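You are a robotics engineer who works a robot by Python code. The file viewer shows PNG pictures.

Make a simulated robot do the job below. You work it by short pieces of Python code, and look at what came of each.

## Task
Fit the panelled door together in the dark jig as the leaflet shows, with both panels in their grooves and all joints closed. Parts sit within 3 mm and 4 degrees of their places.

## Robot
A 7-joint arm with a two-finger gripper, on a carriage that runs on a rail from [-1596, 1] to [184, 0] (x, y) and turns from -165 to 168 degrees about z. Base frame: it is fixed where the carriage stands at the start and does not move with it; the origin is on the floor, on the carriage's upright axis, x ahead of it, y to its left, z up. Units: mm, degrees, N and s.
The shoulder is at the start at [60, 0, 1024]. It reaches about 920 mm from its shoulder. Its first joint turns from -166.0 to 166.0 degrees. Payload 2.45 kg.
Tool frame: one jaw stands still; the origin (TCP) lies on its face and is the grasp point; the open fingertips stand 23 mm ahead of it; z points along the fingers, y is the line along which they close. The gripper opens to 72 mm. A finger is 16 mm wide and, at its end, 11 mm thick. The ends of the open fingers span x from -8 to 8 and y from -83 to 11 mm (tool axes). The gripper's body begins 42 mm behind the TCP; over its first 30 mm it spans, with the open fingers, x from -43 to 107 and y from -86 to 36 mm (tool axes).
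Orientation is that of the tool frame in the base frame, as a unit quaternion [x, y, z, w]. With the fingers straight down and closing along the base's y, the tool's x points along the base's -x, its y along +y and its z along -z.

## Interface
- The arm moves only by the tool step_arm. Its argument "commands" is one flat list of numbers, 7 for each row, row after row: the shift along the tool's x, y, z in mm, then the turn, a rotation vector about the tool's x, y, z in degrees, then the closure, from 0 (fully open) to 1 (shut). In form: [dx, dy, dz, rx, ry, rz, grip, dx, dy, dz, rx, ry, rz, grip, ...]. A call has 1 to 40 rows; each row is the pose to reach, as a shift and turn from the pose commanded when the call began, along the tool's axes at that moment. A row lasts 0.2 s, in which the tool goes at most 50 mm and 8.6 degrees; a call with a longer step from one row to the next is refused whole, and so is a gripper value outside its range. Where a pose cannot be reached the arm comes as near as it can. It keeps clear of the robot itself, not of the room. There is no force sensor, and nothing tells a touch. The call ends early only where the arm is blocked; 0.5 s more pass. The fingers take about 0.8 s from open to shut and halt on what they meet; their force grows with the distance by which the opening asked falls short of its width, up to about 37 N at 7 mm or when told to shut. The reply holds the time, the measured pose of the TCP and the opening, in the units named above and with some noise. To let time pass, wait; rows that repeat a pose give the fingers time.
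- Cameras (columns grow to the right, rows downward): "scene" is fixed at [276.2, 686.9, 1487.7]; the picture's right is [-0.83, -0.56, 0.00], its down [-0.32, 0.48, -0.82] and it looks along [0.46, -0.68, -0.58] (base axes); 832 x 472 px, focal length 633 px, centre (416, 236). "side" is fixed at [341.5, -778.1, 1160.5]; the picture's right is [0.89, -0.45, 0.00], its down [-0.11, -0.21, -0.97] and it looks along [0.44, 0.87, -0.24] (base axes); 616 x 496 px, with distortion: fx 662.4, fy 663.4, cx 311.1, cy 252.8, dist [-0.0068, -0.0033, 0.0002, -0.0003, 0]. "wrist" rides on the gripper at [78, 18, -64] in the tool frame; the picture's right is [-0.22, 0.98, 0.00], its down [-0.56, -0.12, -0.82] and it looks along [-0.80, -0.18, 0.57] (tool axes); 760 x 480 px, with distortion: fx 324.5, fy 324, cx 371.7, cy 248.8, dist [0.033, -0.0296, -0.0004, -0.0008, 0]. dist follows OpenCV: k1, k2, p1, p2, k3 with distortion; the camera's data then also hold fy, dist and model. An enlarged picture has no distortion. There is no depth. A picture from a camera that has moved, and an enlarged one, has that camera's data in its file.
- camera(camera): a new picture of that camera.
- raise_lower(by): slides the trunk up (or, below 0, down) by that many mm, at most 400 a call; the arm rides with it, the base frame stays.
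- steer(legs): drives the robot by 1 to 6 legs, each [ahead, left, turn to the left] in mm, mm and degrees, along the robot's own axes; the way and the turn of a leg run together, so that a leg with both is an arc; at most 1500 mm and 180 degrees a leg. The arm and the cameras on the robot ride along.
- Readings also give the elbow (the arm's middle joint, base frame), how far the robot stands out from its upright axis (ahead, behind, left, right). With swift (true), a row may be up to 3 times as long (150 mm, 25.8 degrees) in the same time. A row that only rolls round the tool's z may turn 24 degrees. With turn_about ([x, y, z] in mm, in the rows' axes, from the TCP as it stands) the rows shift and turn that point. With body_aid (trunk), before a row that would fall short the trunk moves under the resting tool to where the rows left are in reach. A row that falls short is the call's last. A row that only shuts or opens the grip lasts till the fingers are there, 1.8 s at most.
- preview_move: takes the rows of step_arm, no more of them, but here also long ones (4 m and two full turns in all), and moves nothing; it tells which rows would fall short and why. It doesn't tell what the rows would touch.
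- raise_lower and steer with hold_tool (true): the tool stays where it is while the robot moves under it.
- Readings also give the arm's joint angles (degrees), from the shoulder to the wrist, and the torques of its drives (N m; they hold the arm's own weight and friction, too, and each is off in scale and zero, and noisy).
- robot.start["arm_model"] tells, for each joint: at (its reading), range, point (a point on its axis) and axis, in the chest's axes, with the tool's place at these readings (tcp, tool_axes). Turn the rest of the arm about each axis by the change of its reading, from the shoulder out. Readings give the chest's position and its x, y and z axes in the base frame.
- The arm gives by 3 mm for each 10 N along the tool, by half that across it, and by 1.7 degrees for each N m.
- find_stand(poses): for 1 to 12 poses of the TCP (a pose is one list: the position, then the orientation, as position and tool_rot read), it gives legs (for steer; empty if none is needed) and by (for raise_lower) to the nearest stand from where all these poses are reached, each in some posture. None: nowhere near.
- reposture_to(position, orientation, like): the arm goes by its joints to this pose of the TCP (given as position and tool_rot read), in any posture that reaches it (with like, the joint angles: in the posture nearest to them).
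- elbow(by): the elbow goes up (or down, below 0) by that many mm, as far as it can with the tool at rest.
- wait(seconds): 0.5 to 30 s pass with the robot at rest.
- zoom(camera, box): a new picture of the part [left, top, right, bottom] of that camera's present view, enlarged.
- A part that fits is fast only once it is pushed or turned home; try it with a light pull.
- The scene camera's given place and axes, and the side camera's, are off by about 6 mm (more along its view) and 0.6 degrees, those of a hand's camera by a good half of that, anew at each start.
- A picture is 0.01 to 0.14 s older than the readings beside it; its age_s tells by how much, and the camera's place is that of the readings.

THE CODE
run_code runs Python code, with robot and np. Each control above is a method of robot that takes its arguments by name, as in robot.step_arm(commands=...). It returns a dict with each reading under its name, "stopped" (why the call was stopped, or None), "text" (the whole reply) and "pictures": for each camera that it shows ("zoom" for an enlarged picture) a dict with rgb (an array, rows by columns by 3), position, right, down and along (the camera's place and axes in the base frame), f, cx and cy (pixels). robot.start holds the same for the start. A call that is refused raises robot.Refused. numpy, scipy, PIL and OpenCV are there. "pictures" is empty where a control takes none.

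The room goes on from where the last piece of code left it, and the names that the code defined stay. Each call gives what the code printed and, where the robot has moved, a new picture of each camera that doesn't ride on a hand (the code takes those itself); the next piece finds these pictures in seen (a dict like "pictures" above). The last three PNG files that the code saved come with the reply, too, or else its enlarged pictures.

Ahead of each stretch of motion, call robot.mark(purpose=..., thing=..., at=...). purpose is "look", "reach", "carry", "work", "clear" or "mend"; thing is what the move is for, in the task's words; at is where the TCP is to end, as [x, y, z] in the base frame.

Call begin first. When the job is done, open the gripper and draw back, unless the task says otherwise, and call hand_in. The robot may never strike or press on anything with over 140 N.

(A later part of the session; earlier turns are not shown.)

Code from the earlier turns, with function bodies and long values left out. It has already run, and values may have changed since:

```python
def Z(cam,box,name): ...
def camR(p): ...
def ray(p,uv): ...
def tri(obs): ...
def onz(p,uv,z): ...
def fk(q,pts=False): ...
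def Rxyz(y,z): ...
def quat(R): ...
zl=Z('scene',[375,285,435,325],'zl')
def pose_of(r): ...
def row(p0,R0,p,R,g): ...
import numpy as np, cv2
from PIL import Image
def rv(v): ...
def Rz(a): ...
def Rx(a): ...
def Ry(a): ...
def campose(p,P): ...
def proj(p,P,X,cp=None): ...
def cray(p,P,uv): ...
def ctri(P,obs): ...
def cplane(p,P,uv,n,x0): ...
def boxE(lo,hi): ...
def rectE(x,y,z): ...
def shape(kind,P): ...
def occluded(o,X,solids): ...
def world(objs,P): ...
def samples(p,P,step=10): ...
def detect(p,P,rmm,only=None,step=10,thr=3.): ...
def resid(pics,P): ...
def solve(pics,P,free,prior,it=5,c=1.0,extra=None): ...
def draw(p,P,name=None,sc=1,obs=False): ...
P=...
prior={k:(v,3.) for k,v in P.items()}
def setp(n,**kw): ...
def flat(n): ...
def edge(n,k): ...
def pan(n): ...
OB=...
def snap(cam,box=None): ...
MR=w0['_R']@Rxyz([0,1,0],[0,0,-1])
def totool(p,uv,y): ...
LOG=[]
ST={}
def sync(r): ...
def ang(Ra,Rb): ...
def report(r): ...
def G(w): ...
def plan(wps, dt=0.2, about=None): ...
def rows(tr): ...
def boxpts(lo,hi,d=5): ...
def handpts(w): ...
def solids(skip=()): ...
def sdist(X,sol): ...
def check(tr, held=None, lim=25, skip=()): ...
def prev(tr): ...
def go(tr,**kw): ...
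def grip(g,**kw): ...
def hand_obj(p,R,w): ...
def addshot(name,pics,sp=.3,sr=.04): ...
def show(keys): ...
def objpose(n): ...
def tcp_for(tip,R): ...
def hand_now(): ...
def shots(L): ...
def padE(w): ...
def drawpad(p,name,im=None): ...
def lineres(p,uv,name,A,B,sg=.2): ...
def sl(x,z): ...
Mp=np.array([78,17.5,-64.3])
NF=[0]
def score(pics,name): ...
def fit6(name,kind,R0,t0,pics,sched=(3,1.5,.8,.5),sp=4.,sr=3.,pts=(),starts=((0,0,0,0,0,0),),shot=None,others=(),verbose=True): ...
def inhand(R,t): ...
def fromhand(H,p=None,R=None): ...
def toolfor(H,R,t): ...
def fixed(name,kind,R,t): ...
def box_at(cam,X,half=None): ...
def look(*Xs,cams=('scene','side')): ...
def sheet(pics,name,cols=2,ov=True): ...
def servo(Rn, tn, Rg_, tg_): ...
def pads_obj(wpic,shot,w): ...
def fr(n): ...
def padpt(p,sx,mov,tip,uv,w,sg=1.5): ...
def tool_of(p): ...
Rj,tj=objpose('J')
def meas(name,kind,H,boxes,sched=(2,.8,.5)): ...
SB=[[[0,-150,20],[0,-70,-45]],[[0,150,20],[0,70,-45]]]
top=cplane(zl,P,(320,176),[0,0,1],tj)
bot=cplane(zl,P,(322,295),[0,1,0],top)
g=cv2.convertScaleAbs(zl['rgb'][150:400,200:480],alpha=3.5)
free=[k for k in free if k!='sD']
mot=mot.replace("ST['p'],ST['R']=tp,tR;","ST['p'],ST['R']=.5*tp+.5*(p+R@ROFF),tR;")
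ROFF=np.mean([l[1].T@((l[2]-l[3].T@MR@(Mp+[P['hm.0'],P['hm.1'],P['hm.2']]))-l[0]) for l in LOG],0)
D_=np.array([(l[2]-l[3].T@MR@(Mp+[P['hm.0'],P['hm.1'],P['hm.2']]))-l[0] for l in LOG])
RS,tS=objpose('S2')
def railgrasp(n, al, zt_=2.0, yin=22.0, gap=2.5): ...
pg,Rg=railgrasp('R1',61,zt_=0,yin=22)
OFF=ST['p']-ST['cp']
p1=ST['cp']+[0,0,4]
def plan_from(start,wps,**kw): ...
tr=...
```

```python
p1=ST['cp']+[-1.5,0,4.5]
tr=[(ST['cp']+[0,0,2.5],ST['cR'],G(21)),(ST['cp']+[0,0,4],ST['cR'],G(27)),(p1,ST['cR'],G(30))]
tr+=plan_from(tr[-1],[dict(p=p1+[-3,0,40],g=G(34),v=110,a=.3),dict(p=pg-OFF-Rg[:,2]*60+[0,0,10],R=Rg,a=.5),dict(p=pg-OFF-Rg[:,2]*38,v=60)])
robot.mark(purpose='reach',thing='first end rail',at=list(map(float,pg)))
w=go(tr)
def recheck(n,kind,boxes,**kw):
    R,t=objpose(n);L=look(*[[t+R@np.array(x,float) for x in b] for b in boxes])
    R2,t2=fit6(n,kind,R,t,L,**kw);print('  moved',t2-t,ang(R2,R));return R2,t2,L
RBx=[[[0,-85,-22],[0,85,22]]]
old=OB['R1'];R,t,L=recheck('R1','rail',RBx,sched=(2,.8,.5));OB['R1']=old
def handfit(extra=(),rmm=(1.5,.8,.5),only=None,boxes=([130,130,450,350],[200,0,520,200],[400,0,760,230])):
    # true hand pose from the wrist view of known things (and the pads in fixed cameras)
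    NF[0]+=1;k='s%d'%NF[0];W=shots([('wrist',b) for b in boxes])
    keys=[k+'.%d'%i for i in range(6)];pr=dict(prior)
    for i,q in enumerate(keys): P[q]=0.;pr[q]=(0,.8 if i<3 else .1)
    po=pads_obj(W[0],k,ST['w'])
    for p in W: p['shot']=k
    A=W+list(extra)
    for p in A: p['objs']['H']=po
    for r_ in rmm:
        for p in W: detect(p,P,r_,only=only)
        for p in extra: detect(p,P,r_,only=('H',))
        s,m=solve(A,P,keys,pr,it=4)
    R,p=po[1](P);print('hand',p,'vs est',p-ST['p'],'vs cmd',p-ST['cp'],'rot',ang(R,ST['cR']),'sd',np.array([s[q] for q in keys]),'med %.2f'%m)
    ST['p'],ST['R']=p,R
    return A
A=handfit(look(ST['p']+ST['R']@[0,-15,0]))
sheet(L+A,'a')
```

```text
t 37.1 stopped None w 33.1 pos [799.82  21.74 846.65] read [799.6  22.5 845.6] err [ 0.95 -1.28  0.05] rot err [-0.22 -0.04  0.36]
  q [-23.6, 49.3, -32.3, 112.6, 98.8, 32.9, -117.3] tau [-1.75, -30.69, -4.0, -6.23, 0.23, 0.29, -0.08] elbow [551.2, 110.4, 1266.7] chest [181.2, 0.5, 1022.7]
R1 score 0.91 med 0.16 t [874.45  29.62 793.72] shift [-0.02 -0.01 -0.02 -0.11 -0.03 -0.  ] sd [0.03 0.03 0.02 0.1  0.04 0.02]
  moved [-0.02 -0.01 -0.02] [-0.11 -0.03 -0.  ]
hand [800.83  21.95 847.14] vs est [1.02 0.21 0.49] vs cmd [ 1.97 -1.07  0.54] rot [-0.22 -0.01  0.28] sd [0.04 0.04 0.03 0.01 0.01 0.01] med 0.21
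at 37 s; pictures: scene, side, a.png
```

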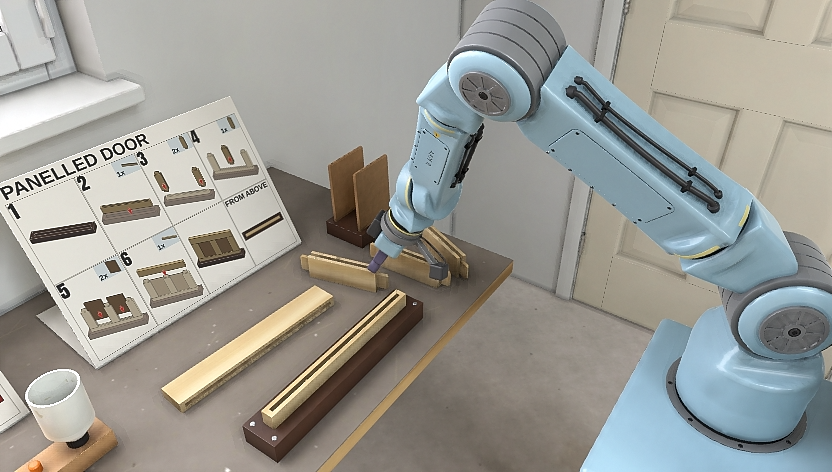

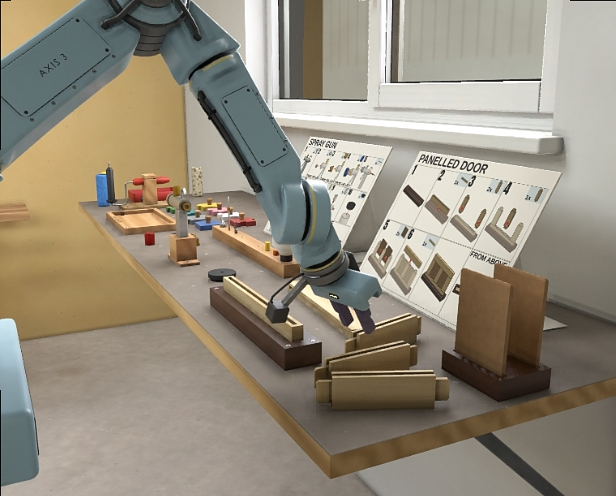

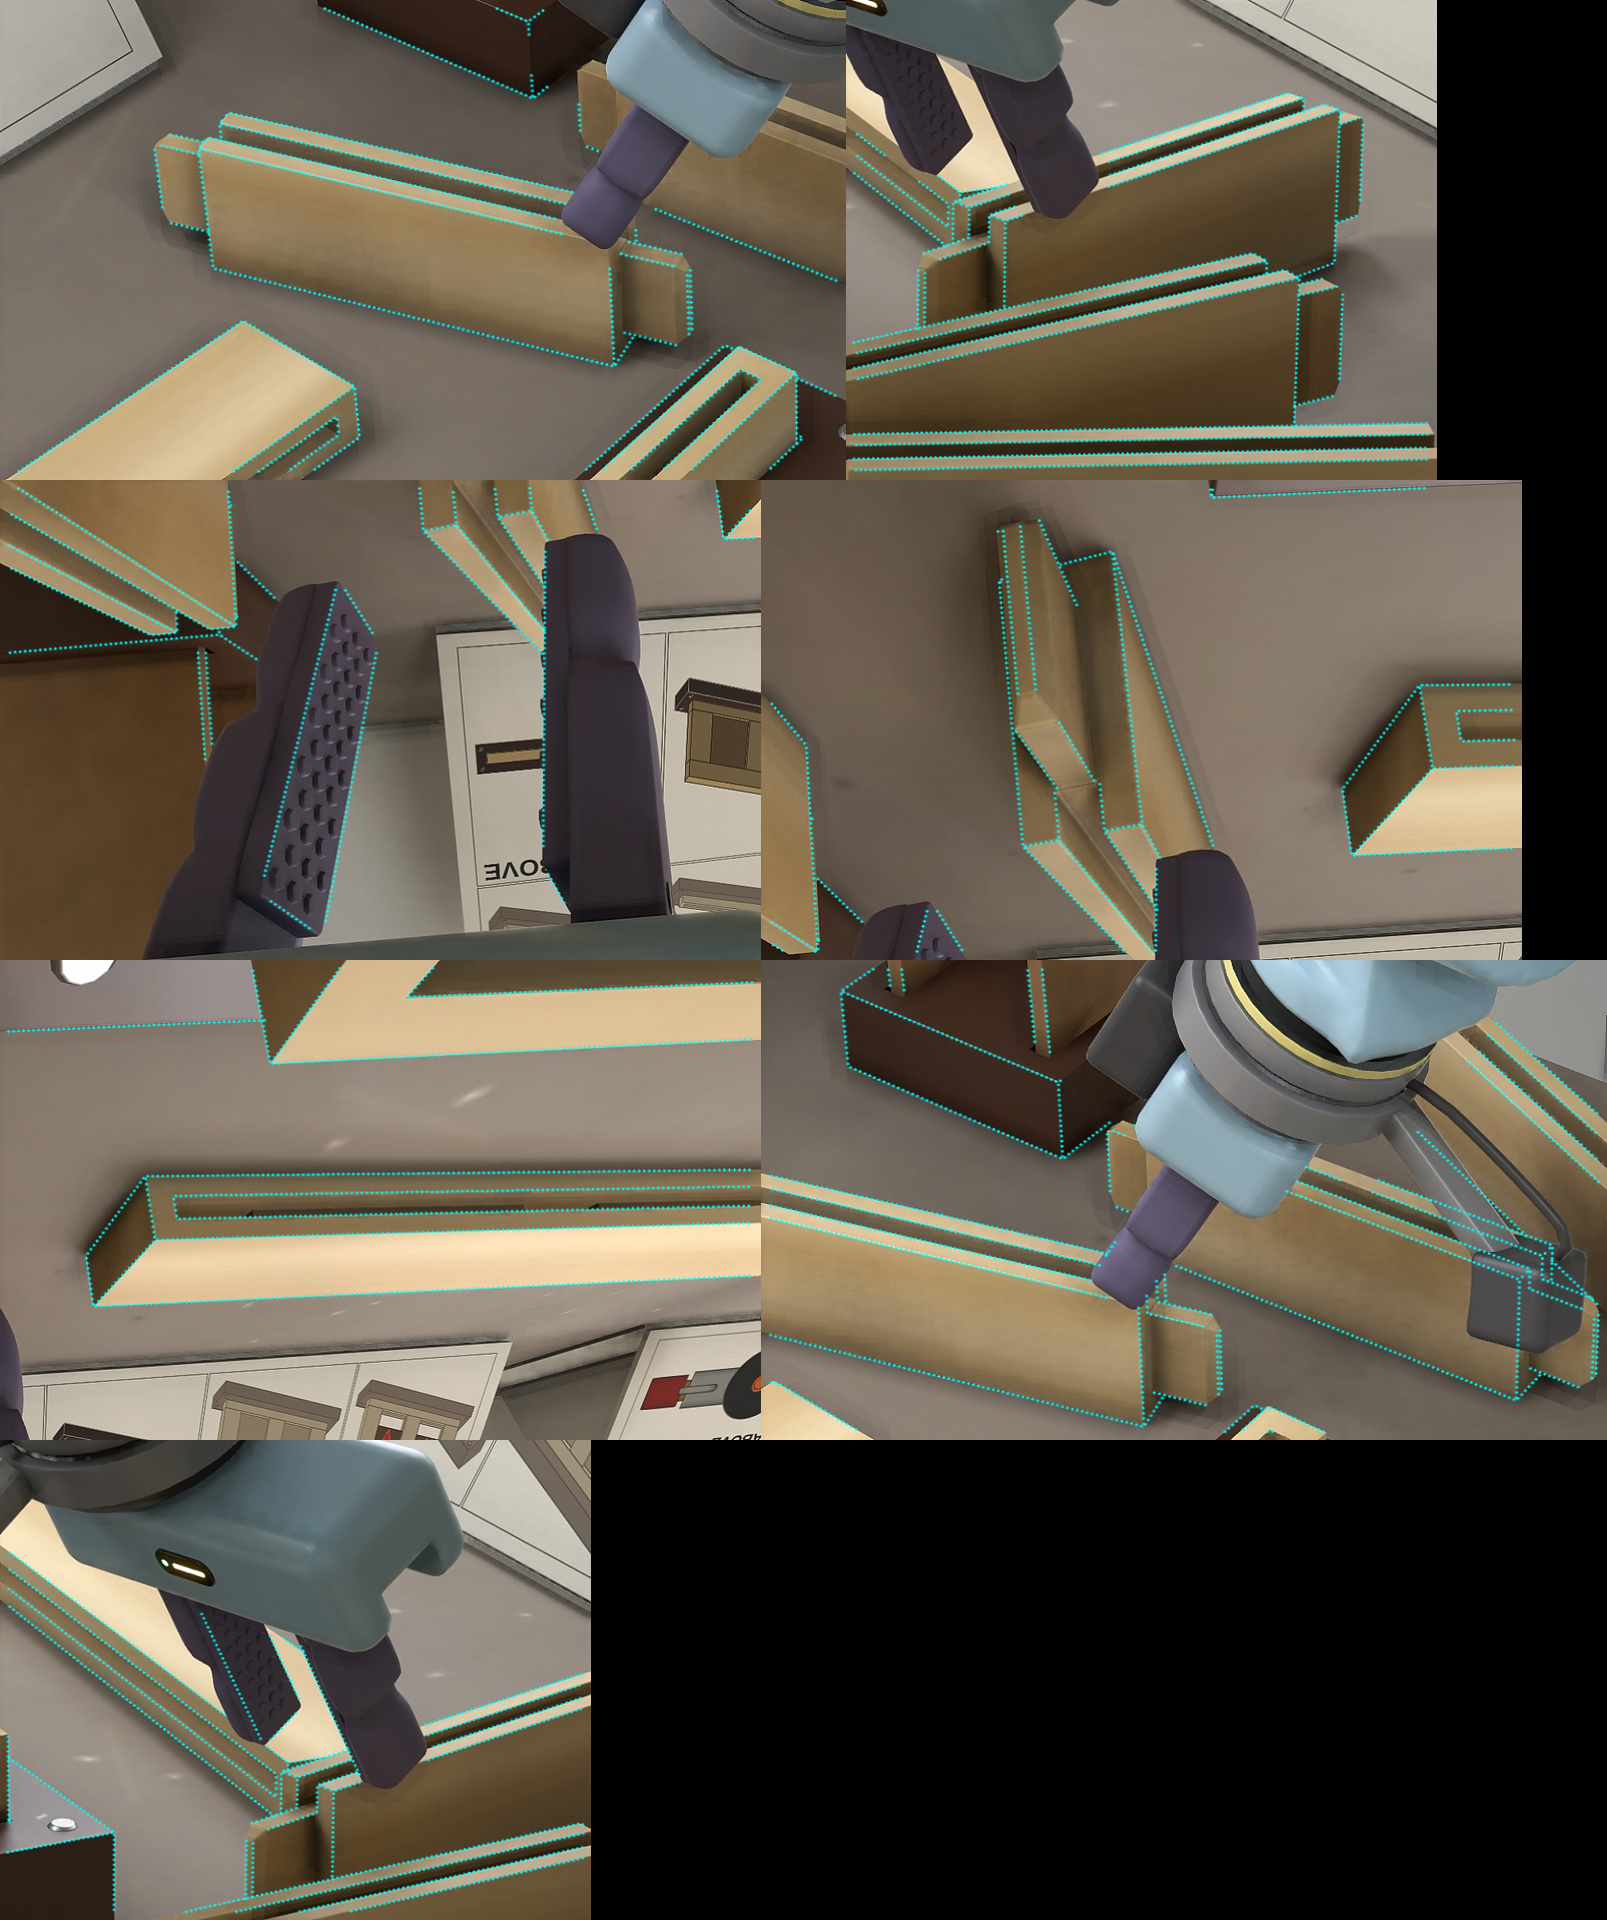

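```python
R1s,t1s=objpose('S1')
for uv in ((251,250),(524,246),(595,244)):
    X=cplane(A[2],P,uv,R1s[:,0],t1s-R1s[:,0]*3.5);print(R1s.T@(X-t1s))
def cmd_for(p,R):
    # command that should give the true pose (p,R), from the present offset
    return np.array(p)-(ST['p']-ST['cp']), R@ST['R'].T@ST['cR']
def grasp_rows(pg,Rg,gap,w0,wobj,v=50):
    pc,Rc=cmd_for(pg,Rg)
    tr=plan([dict(p=pc,R=Rc,v=v,a=.3,g=G(w0))])
    y=Rg[:,1];d=gap-.3
    tr+=[(pc-y*d*.6,Rc,G(wobj+4)),(pc-y*d,Rc,G(max(wobj-3,0))),(pc-y*d,Rc,G(max(wobj-12,0))),(pc-y*d,Rc,G(max(wobj-12,0)))]
    return tr
tr=grasp_rows(pg,Rg,2.5,30,19)
check(tr[:-4])
robot.mark(purpose='reach',thing='first end rail',at=list(map(float,pg)))
go(tr)
R,t,L=recheck('R1','rail',RBx,sched=(2,.8,.5))
A=handfit(look(ST['p']+ST['R']@[0,-15,0]));H=inhand(R,t);print(H)
RS,tS=objpose('S2')
def railgoal(y,sgn):
    # sgn: side (along the stile) that the groove faces
    Rr=RS@np.array([np.cross([0,0,-1],[0,sgn,0]),[0,0,-1],[0,sgn,0]],float).T
    return Rr,tS+RS@[0,y,22.5+65]
Rr,tr_=railgoal(-127.5,1)
pp,Rp=toolfor(H,Rr,tr_+[0,0,20+8]);pp,Rp=cmd_for(pp,Rp);print(pp,Rp)
tr=plan([dict(p=ST['cp']+[0,0,85],v=130,a=.4),dict(p=pp+[0,0,25],R=Rp,a=.5),dict(p=pp,v=50,a=.4)])
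check(tr,held=('R1','rail',H[0],H[1],19));prev(tr)
```

```text
[  -3.5  -112.6    14.17]
[ -3.5  -12.57  13.16]
[-3.5  15.71 13.46]
6 rows; clearances {('fix', 'R1'): (3.2, 1), ('mov', 'R1'): (7.1, 5), ('mov', 'R2'): (24.6, 2), ('cam', 'S2'): (14.1, 5), ('cam', 'J'): (12.3, 5), ('fix', 'table'): (17.9, 5), ('mov', 'table'): (17.8, 5), ('body', 'R2'): (23.5, 5)}
t 39.8 stopped None w 18.1 pos [819.35  26.24 813.9 ] read [820.2  27.7 813.1] err [ 1.71 -0.46  0.58] rot err [-0.13 -0.03  0.07]
  q [-23.0, 54.7, -31.4, 108.1, 101.5, 33.4, -117.2] tau [-2.56, -31.62, -3.93, -5.82, 0.17, 0.26, -0.06] elbow [572.3, 119.4, 1232.7] chest [181.1, 0.5, 1022.7]
R1 score 0.86 med 0.21 t [874.54  30.81 794.07] shift [ 0.08  1.18  0.32 -0.23  0.26 -0.39] sd [0.03 0.04 0.03 0.11 0.04 0.03]
  moved [0.08 1.18 0.32] [-0.23  0.26 -0.39]
hand [820.25  26.39 814.56] vs est [0.9  0.14 0.66] vs cmd [ 2.62 -0.32  1.24] rot [-0.16  0.    0.04] sd [0.03 0.03 0.03 0.01 0.01 0.01] med 0.29
(array([[ 0.  , -0.87, -0.49],
       [-1.  , -0.  ,  0.  ],
       [-0.  ,  0.49, -0.87]]), array([-37.07,  -8.95,  43.97]))
[723.22  92.34 973.79] [[-0.   -1.   -0.  ]
 [-0.49  0.01 -0.87]
 [ 0.87 -0.   -0.49]]
24 rows; clearances {('fix', 'table'): (24.0, 0), ('mov', 'table'): (23.9, 0), ('cam', 'J'): (18.4, 0), ('cam', 'S2'): (15.4, 0), ('held', 'table'): (4.9, 0), ('held', 'S2'): (6.7, 23)}
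preview: every row is in reach
at 40 s; pictures: scene, side, 252_zoom.png, 253_zoom.png, 254_zoom.png
```

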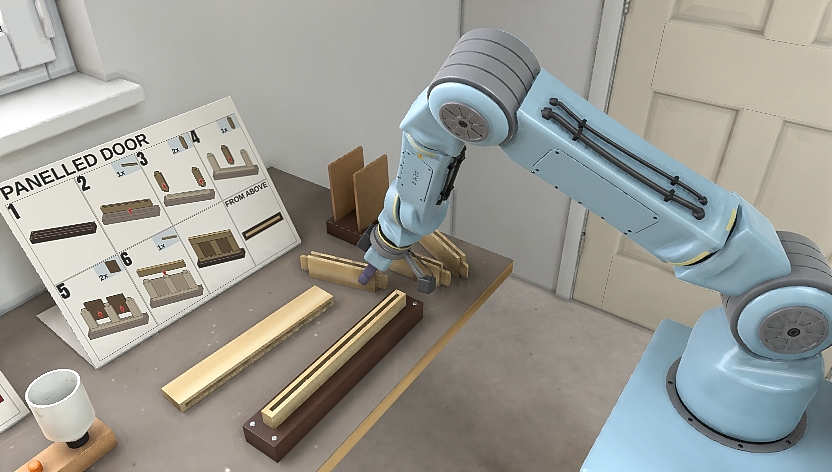

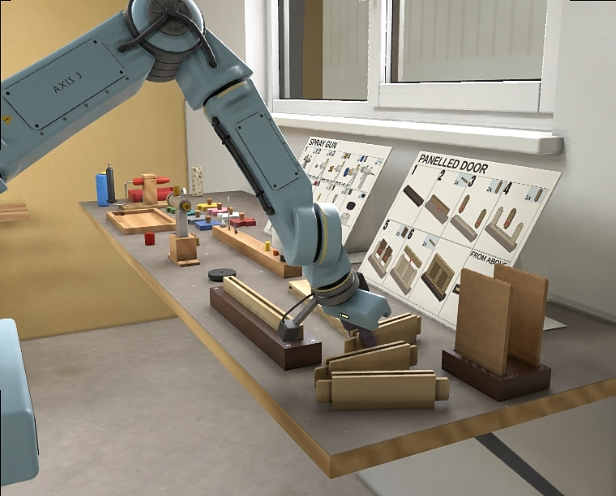

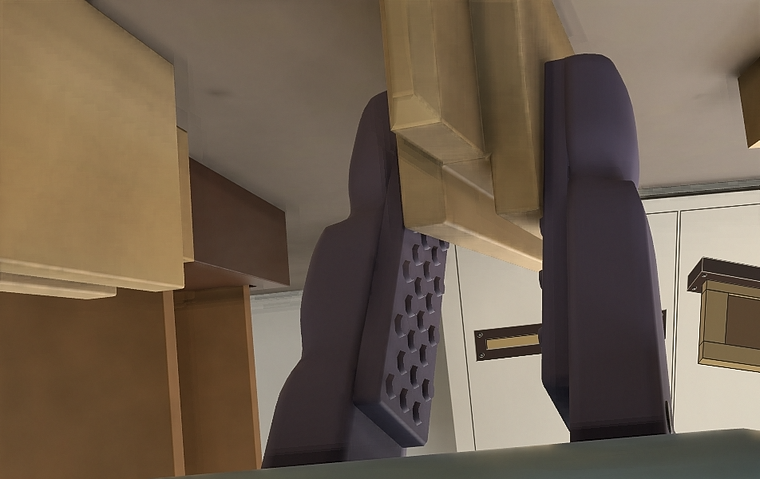

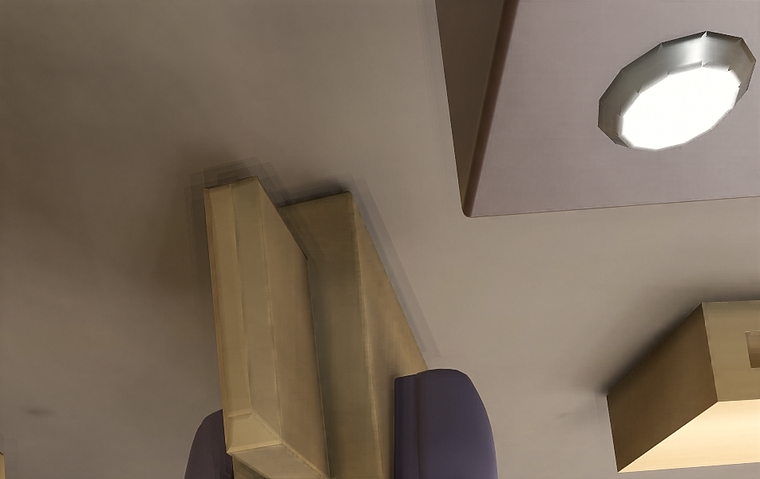

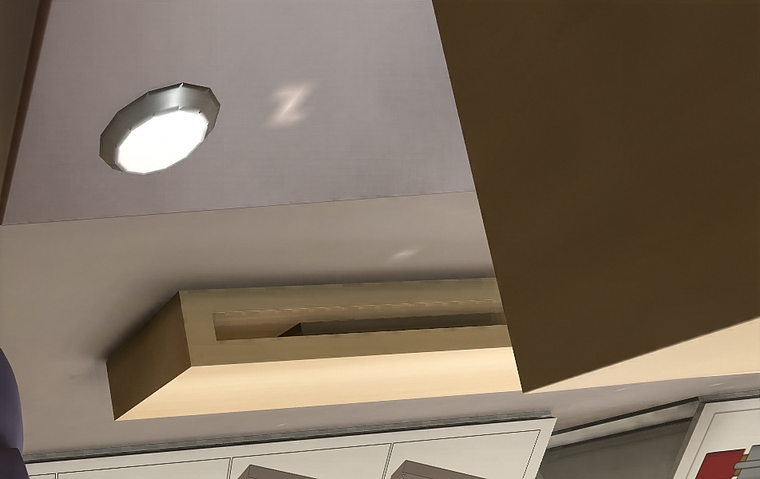

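```python
robot.mark(purpose='carry',thing='first end rail',at=list(map(float,pp-[0,0,28])))
go(tr)
RB2=[[[0,-85,-22],[0,-10,22]],[[0,20,-22],[0,115,22]]]
R,t,L=meas('R1','rail',H,RB2,sched=(3,1.5,.8,.5))
def railerr(R,t,Rr,tr_):
    print('rot',ang(R,Rr),'tenon tip off',RS.T@((t+R[:,1]*85)-(tr_+Rr[:,1]*85)),'top off',RS.T@((t-R[:,1]*85)-(tr_-Rr[:,1]*85)))
railerr(R,t,Rr,tr_)
L+=shots([('wrist',None)]);sheet(L,'a')
```

```text
t 45.1 stopped None w 18.1 pos [725.04  94.01 973.34] read [723.4  93.3 972.6] err [ 1.82  1.67 -0.45] rot err [-0.08 -0.32 -0.08]
  q [-64.4, 63.2, -63.7, 96.6, -26.2, 72.5, -93.6] tau [-2.17, -30.89, -8.49, -5.79, -0.63, 0.17, 0.2] elbow [432.3, 316.0, 1191.3] chest [180.6, 0.5, 1021.8]
R1 score 0.87 med 0.21 t [734.09  71.83 919.74] shift [-0.14 -1.9   0.17  0.16 -0.   -0.39] sd [0.04 0.09 0.04 0.07 0.03 0.07]
rot [ 0.12 -0.36 -0.62] tenon tip off [-0.04  0.2  26.55] top off [-1.11 -0.15 26.55]
at 45 s; pictures: scene, side, a.png
```

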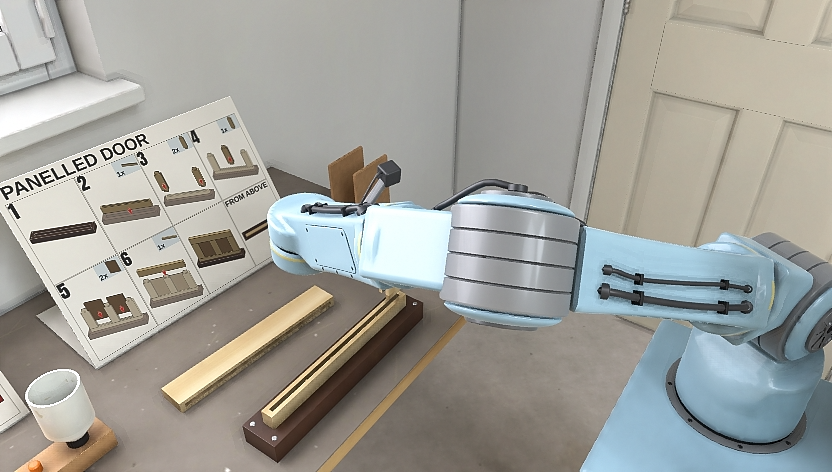

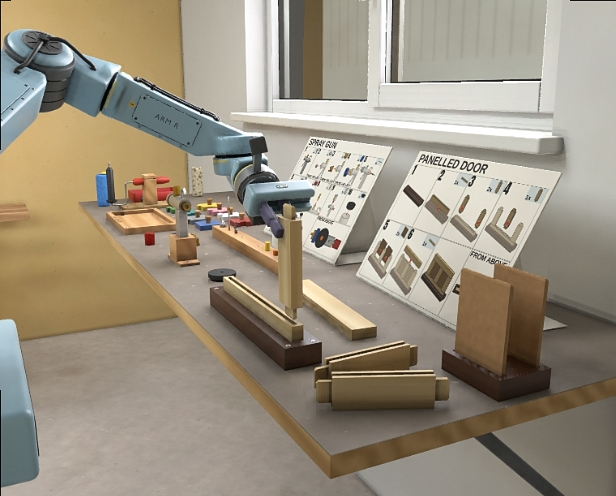

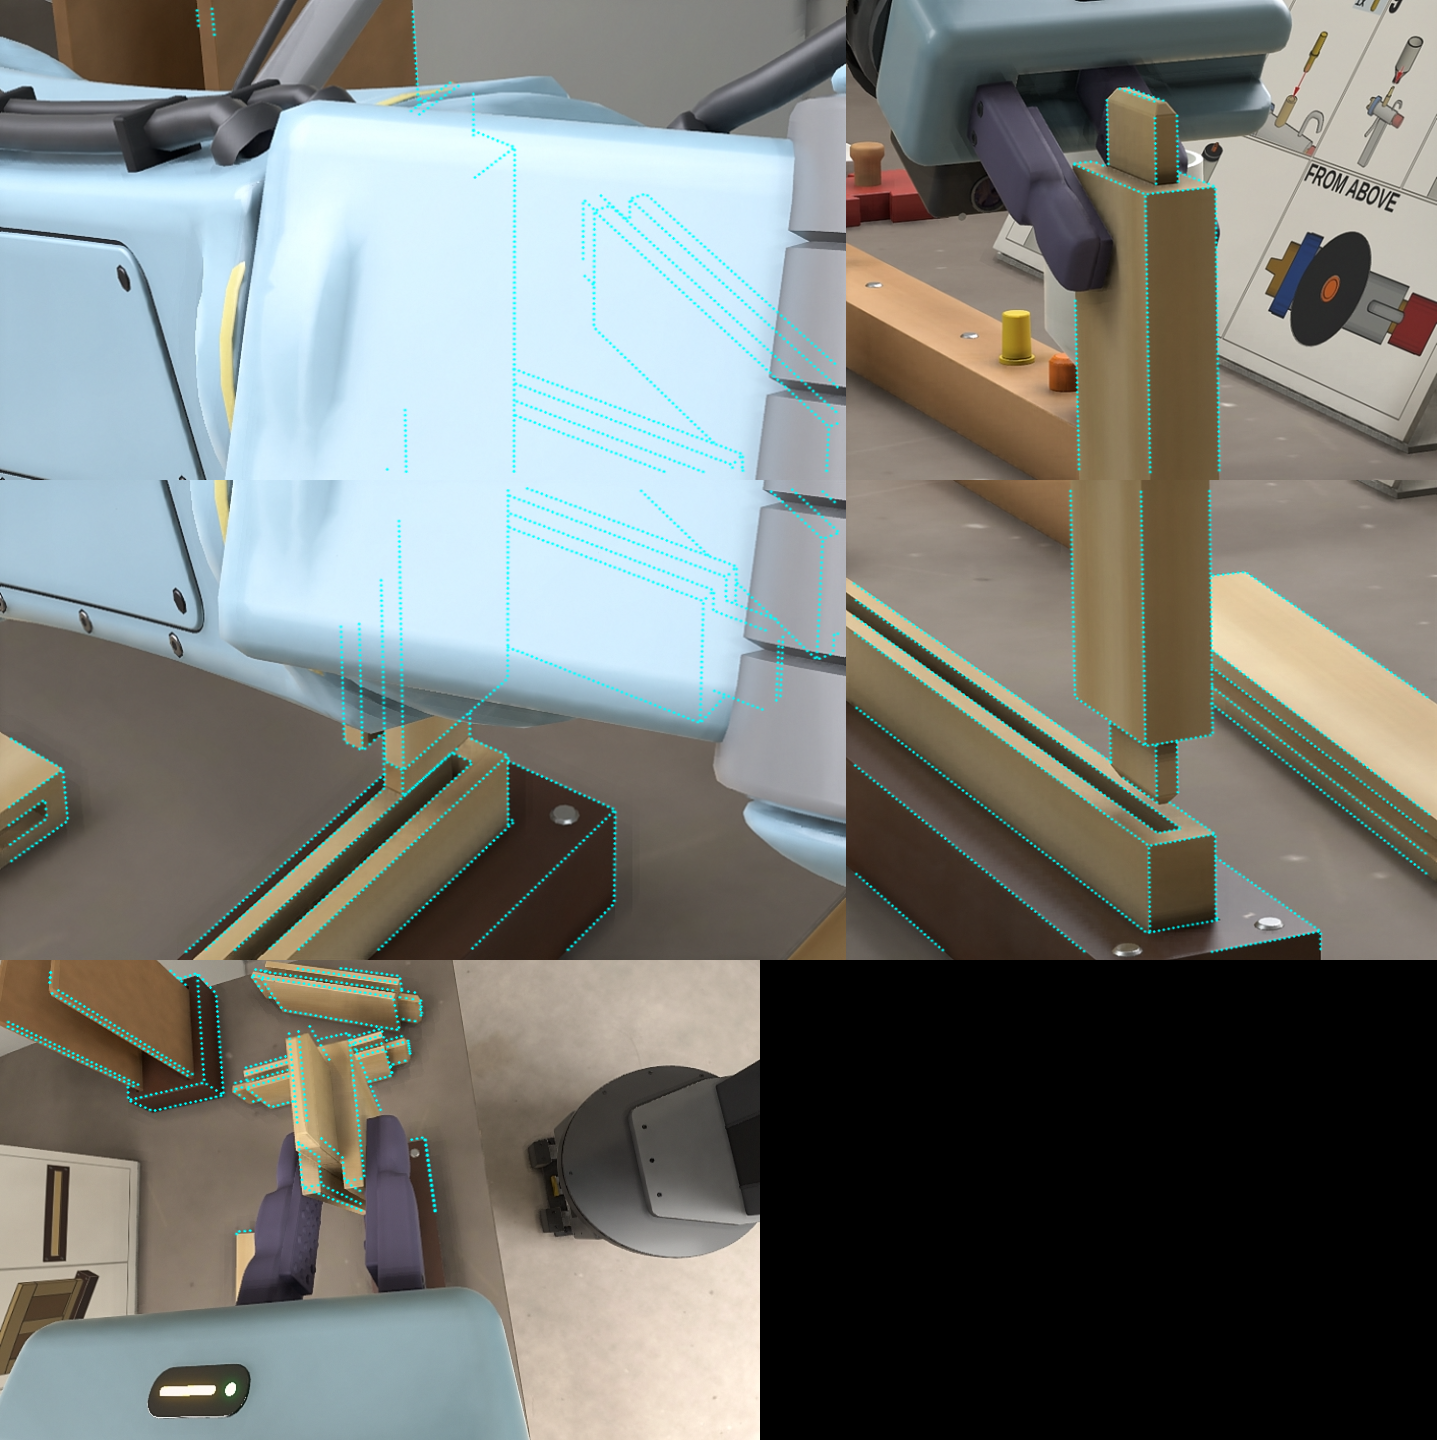

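```python
pp,Rp=servo(R,t,Rr,tr_)
robot.mark(purpose='carry',thing='first end rail',at=list(map(float,pp)))
tr=plan([dict(p=pp+[0,0,22],R=Rp,v=20,a=.2),dict(p=pp+[0,0,9],v=20,a=.2)])
H=inhand(R,t);go(tr)
R,t,L=meas('R1','rail',H,RB2,sched=(2,.8,.5));railerr(R,t,Rr,tr_)
```

```text
t 46.6 stopped None w 18.1 pos [725.74  92.67 956.01] read [724.4  92.8 955.2] err [ 1.73  0.35 -0.26] rot err [-0.21 -0.25 -0.2 ]
  q [-63.8, 64.6, -62.3, 96.8, -25.5, 70.8, -92.3] tau [-2.47, -30.53, -8.5, -5.25, -0.61, 0.07, 0.24] elbow [438.5, 319.2, 1182.8] chest [180.5, 0.4, 1021.8]
R1 score 0.89 med 0.17 t [734.86  70.75 902.85] shift [ 0.28  0.41  0.42  0.05 -0.01  0.07] sd [0.03 0.07 0.04 0.06 0.03 0.08]
rot [-0.08  0.06 -0.06] tenon tip off [ 0.05 -1.18  9.66] top off [ 0.22 -0.94  9.66]
at 47 s; pictures: scene, side, 268_zoom.png, 269_zoom.png, 270_zoom.png
```

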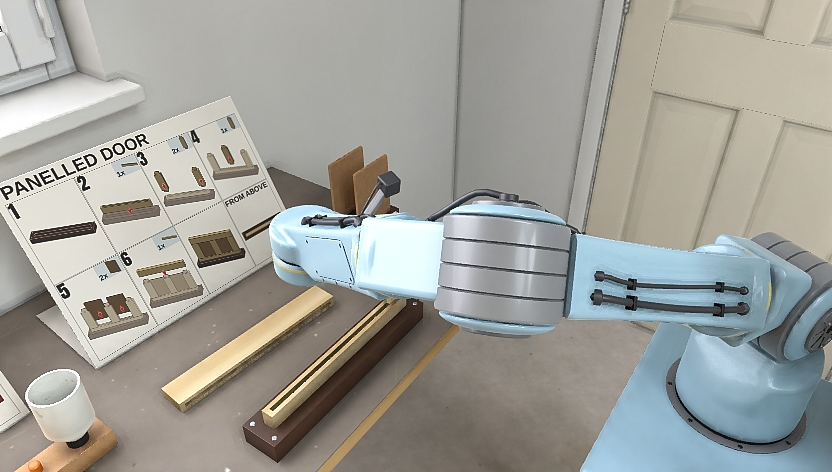

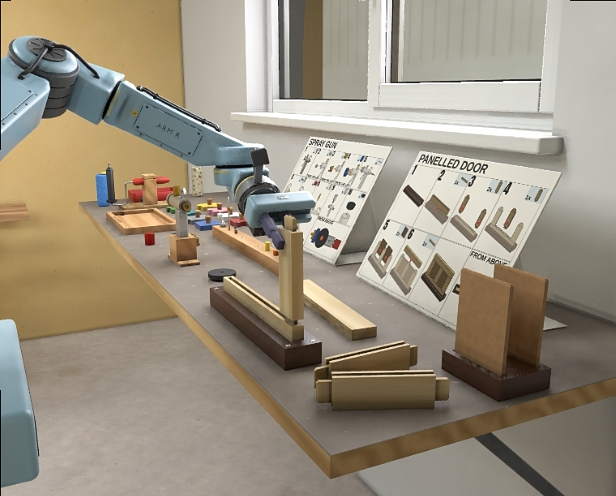

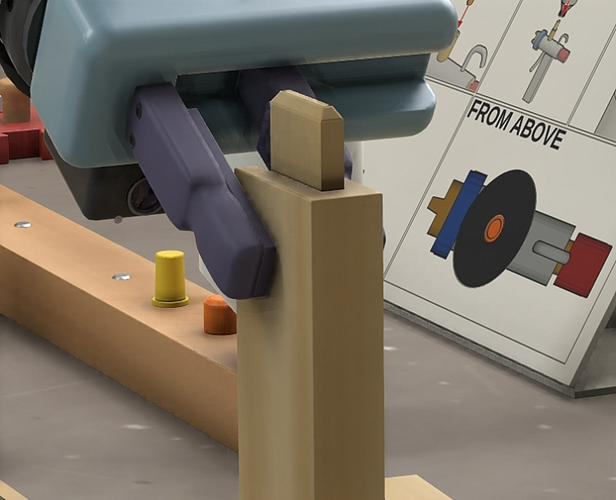

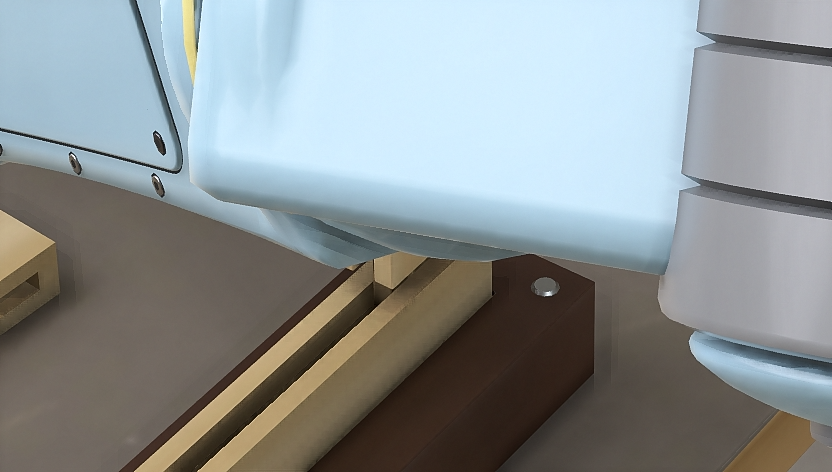

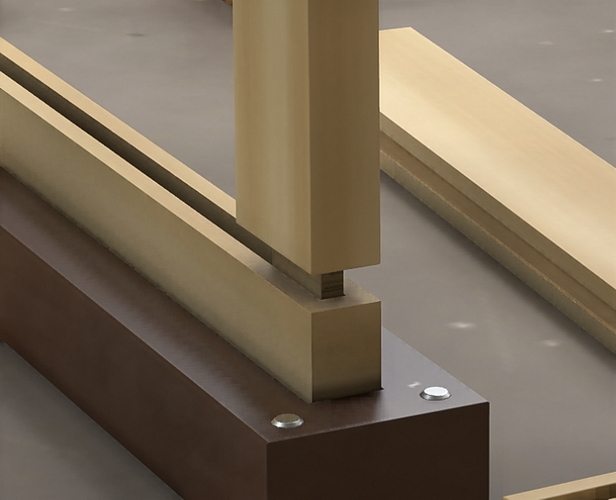

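```python
pp,Rp=servo(R,t,Rr,tr_+[0,-.2,0])
robot.mark(purpose='work',thing='first end rail',at=list(map(float,pp)))
tr=plan([dict(p=pp+[0,0,5],R=Rp,v=18,a=.2),dict(p=pp+[0,0,-3.5],v=15,a=.2)])
H=inhand(R,t);go(tr)
R,t,L=meas('R1','rail',H,RB2,sched=(2,.8,.5));railerr(R,t,Rr,tr_)
R_,t_,_=recheck('S2','stile',SB,sched=(1.5,.8,.5))
sheet([L[1],L[3]],'a',ov=False)
```

```text
t 47.9 stopped None w 18.1 pos [725.82  93.09 946.66] read [724.7  92.6 945.3] err [ 1.98 -0.01  3.54] rot err [-0.15 -0.05 -0.3 ]
  q [-63.5, 65.3, -61.5, 96.8, -25.0, 70.2, -91.4] tau [-2.43, -27.0, -5.19, -5.16, 0.27, 0.15, 0.24] elbow [439.6, 322.8, 1174.2] chest [180.1, 0.4, 1022.0]
R1 score 0.89 med 0.16 t [734.45  72.04 893.31] shift [-0.35  0.74 -0.12 -0.02 -0.04  0.06] sd [0.04 0.09 0.05 0.08 0.04 0.08]
rot [ 0.05  0.15 -0.04] tenon tip off [-0.55  0.29  0.13] top off [-0.09  0.16  0.12]
S2 score 0.91 med 0.15 t [735.01 199.01 805.71] shift [-0.06 -0.33 -0.02  0.02  0.23 -0.15] sd [0.05 0.05 0.04 0.02 0.15 0.02]
  moved [-0.06 -0.33 -0.02] [ 0.02  0.23 -0.15]
at 48 s; pictures: scene, side, a.png
```

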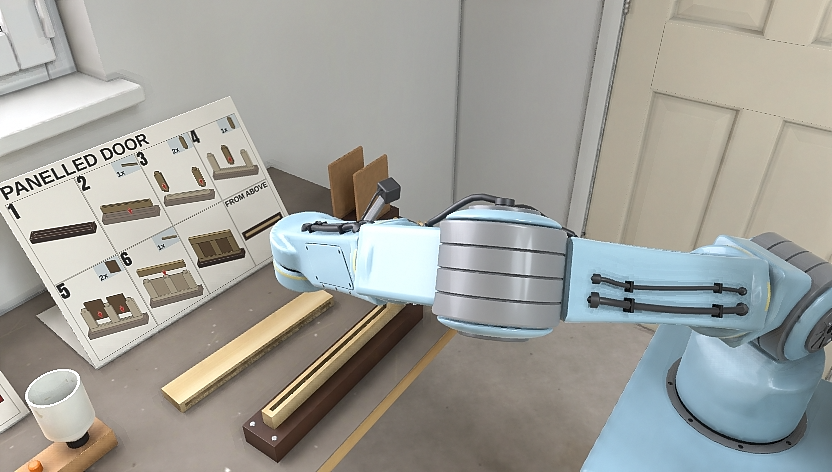

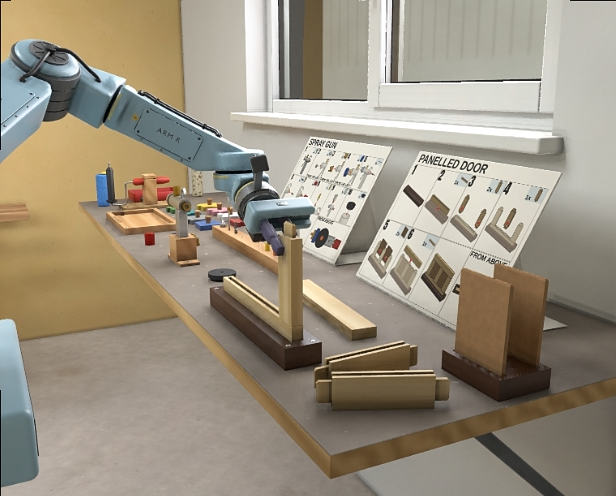

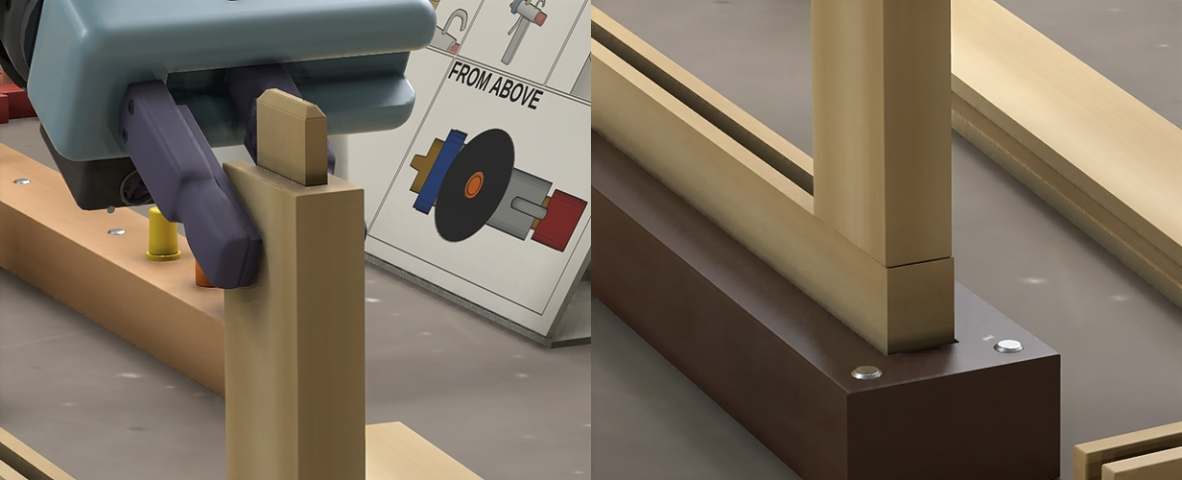

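```python
RS,tS=R_,t_;fixed('S2','stile',RS,tS);fixed('R1','rail',R,t)
mot=mot.replace("     'cam':np.r_","     'wrist':WR,'cam':np.r_")
u=np.random.RandomState(0).randn(400,3);WR=u/np.linalg.norm(u,axis=1)[:,None]*72+[0,0,-181.6]
exec(mot)
def release(up,w1=30,side=2.):
    y=ST['cR'][:,1];c=ST['cp'];R=ST['cR'];w=ST['w']
    return [(c+[0,0,up*.6],R,G(w+2)),(c+[0,0,up]+y*side*.3,R,G(w+8)),(c+[0,0,up]+y*side,R,G(w1))]
OFF=np.array([2,0,.3])
pg,Rg=railgrasp('R2',54,zt_=0,yin=27);check([(pg,Rg,G(28))])
tr=release(3.3);c=tr[-1][0];z=ST['cR'][:,2];om=ang(Rg,ST['cR'])
for via in ([[655,95,1000],.3],[[670,80,1010],.35],[[700,60,1030],.3]):
    t2=plan_from(tr[-1],[dict(p=c-z*52,v=110,a=.3),dict(p=via[0],R=rv(om*via[1])@ST['cR'],a=.5),dict(p=pg-OFF-Rg[:,2]*70+[0,0,10],R=Rg,g=G(28),a=.4),dict(p=pg-OFF-Rg[:,2]*40,v=60)])
    check([(p+OFF,R,g) for p,R,g in t2[2:]],lim=40);prev(tr+t2)
```

```text
1 rows; clearances {('fix', 'R2'): (2.5, 0), ('fix', 'table'): (17.6, 0), ('mov', 'R2'): (6.7, 0), ('mov', 'R3'): (8.5, 0), ('mov', 'table'): (17.6, 0), ('body', 'R3'): (19.0, 0)}
23 rows; clearances {('fix', 'R1'): (15.9, 0), ('mov', 'R1'): (6.9, 3), ('body', 'R1'): (26.1, 11), ('fix', 'R2'): (6.7, 22), ('mov', 'R2'): (9.1, 22), ('mov', 'R3'): (12.4, 22)}
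preview: every row is in reach
23 rows; clearances {('fix', 'R1'): (15.8, 0), ('mov', 'R1'): (4.0, 3), ('body', 'R1'): (26.6, 12), ('fix', 'R2'): (6.7, 22), ('mov', 'R2'): (9.1, 22), ('mov', 'R3'): (12.4, 22)}
preview: every row is in reach
23 rows; clearances {('fix', 'R1'): (15.4, 0), ('mov', 'R1'): (10.2, 2), ('body', 'R1'): (20.6, 12), ('fix', 'R2'): (6.7, 22), ('mov', 'R2'): (9.1, 22), ('mov', 'R3'): (12.4, 22)}
preview: every row is in reach
at 48 s; pictures: scene, side
```

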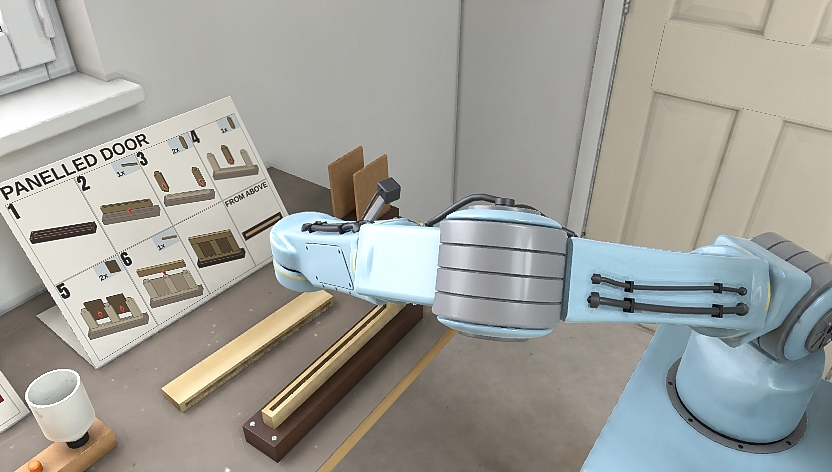

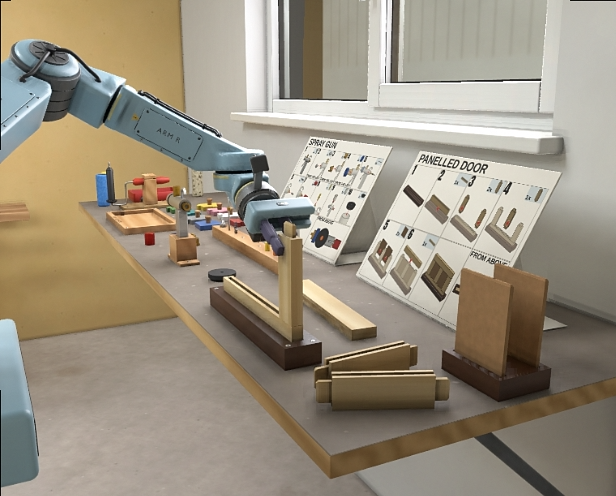

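```python
t2=plan_from(tr[-1],[dict(p=c-z*62,v=120,a=.3),dict(p=[648,100,1012],R=rv(om*.3)@ST['cR'],a=.5),dict(p=pg-OFF-Rg[:,2]*70+[0,0,10],R=Rg,g=G(28),a=.4),dict(p=pg-OFF-Rg[:,2]*40,v=60)])
check([(p+OFF,R,g) for p,R,g in t2[2:]],lim=40)
robot.mark(purpose='reach',thing='second end rail',at=list(map(float,pg)))
go(tr+t2)
old=OB['R2'];R,t,L=recheck('R2','rail',RBx,sched=(2,.8,.5));OB['R2']=old
A=handfit(look(ST['p']+ST['R']@[0,-15,0]))
R_,t_,L2=recheck('R1','rail',RB2,sched=(2,.8,.5))
sheet(L+A[:2]+L2[:2],'a')
```

```text
23 rows; clearances {('fix', 'R1'): (22.5, 0), ('mov', 'R1'): (17.4, 3), ('body', 'R1'): (29.1, 14), ('fix', 'R2'): (6.7, 22), ('mov', 'R2'): (9.1, 22), ('mov', 'R3'): (12.4, 22)}
t 54.4 stopped None w 29.0 pos [716.71 -47.09 844.59] read [716.4 -46.5 844.1] err [ 1.77 -0.89  0.18] rot err [-0.23 -0.33 -0.06]
  q [-23.1, 48.4, -38.8, 132.3, 125.7, 49.4, -148.4] tau [-2.68, -26.66, -4.09, -4.47, 0.29, 0.56, -0.05] elbow [548.4, 104.0, 1272.8] chest [181.8, 0.1, 1023.7]
R2 score 0.92 med 0.13 t [792.42 -54.77 793.74] shift [-0.02 -0.14 -0.01 -0.49 -0.    0.  ] sd [0.03 0.03 0.02 0.11 0.03 0.03]
  moved [-0.02 -0.14 -0.01] [-0.49 -0.    0.  ]
hand [717.24 -46.76 844.87] vs est [0.53 0.33 0.28] vs cmd [ 2.29 -0.56  0.46] rot [-0.19 -0.21 -0.07] sd [0.04 0.03 0.03 0.01 0.01 0.01] med 0.31
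R1 score 0.84 med 0.31 t [734.47  71.86 893.37] shift [ 0.02 -0.18  0.05 -0.11  0.03 -0.24] sd [0.05 0.08 0.05 0.06 0.04 0.08]
  moved [ 0.02 -0.18  0.05] [-0.11  0.03 -0.24]
at 54 s; pictures: scene, side, a.png
```

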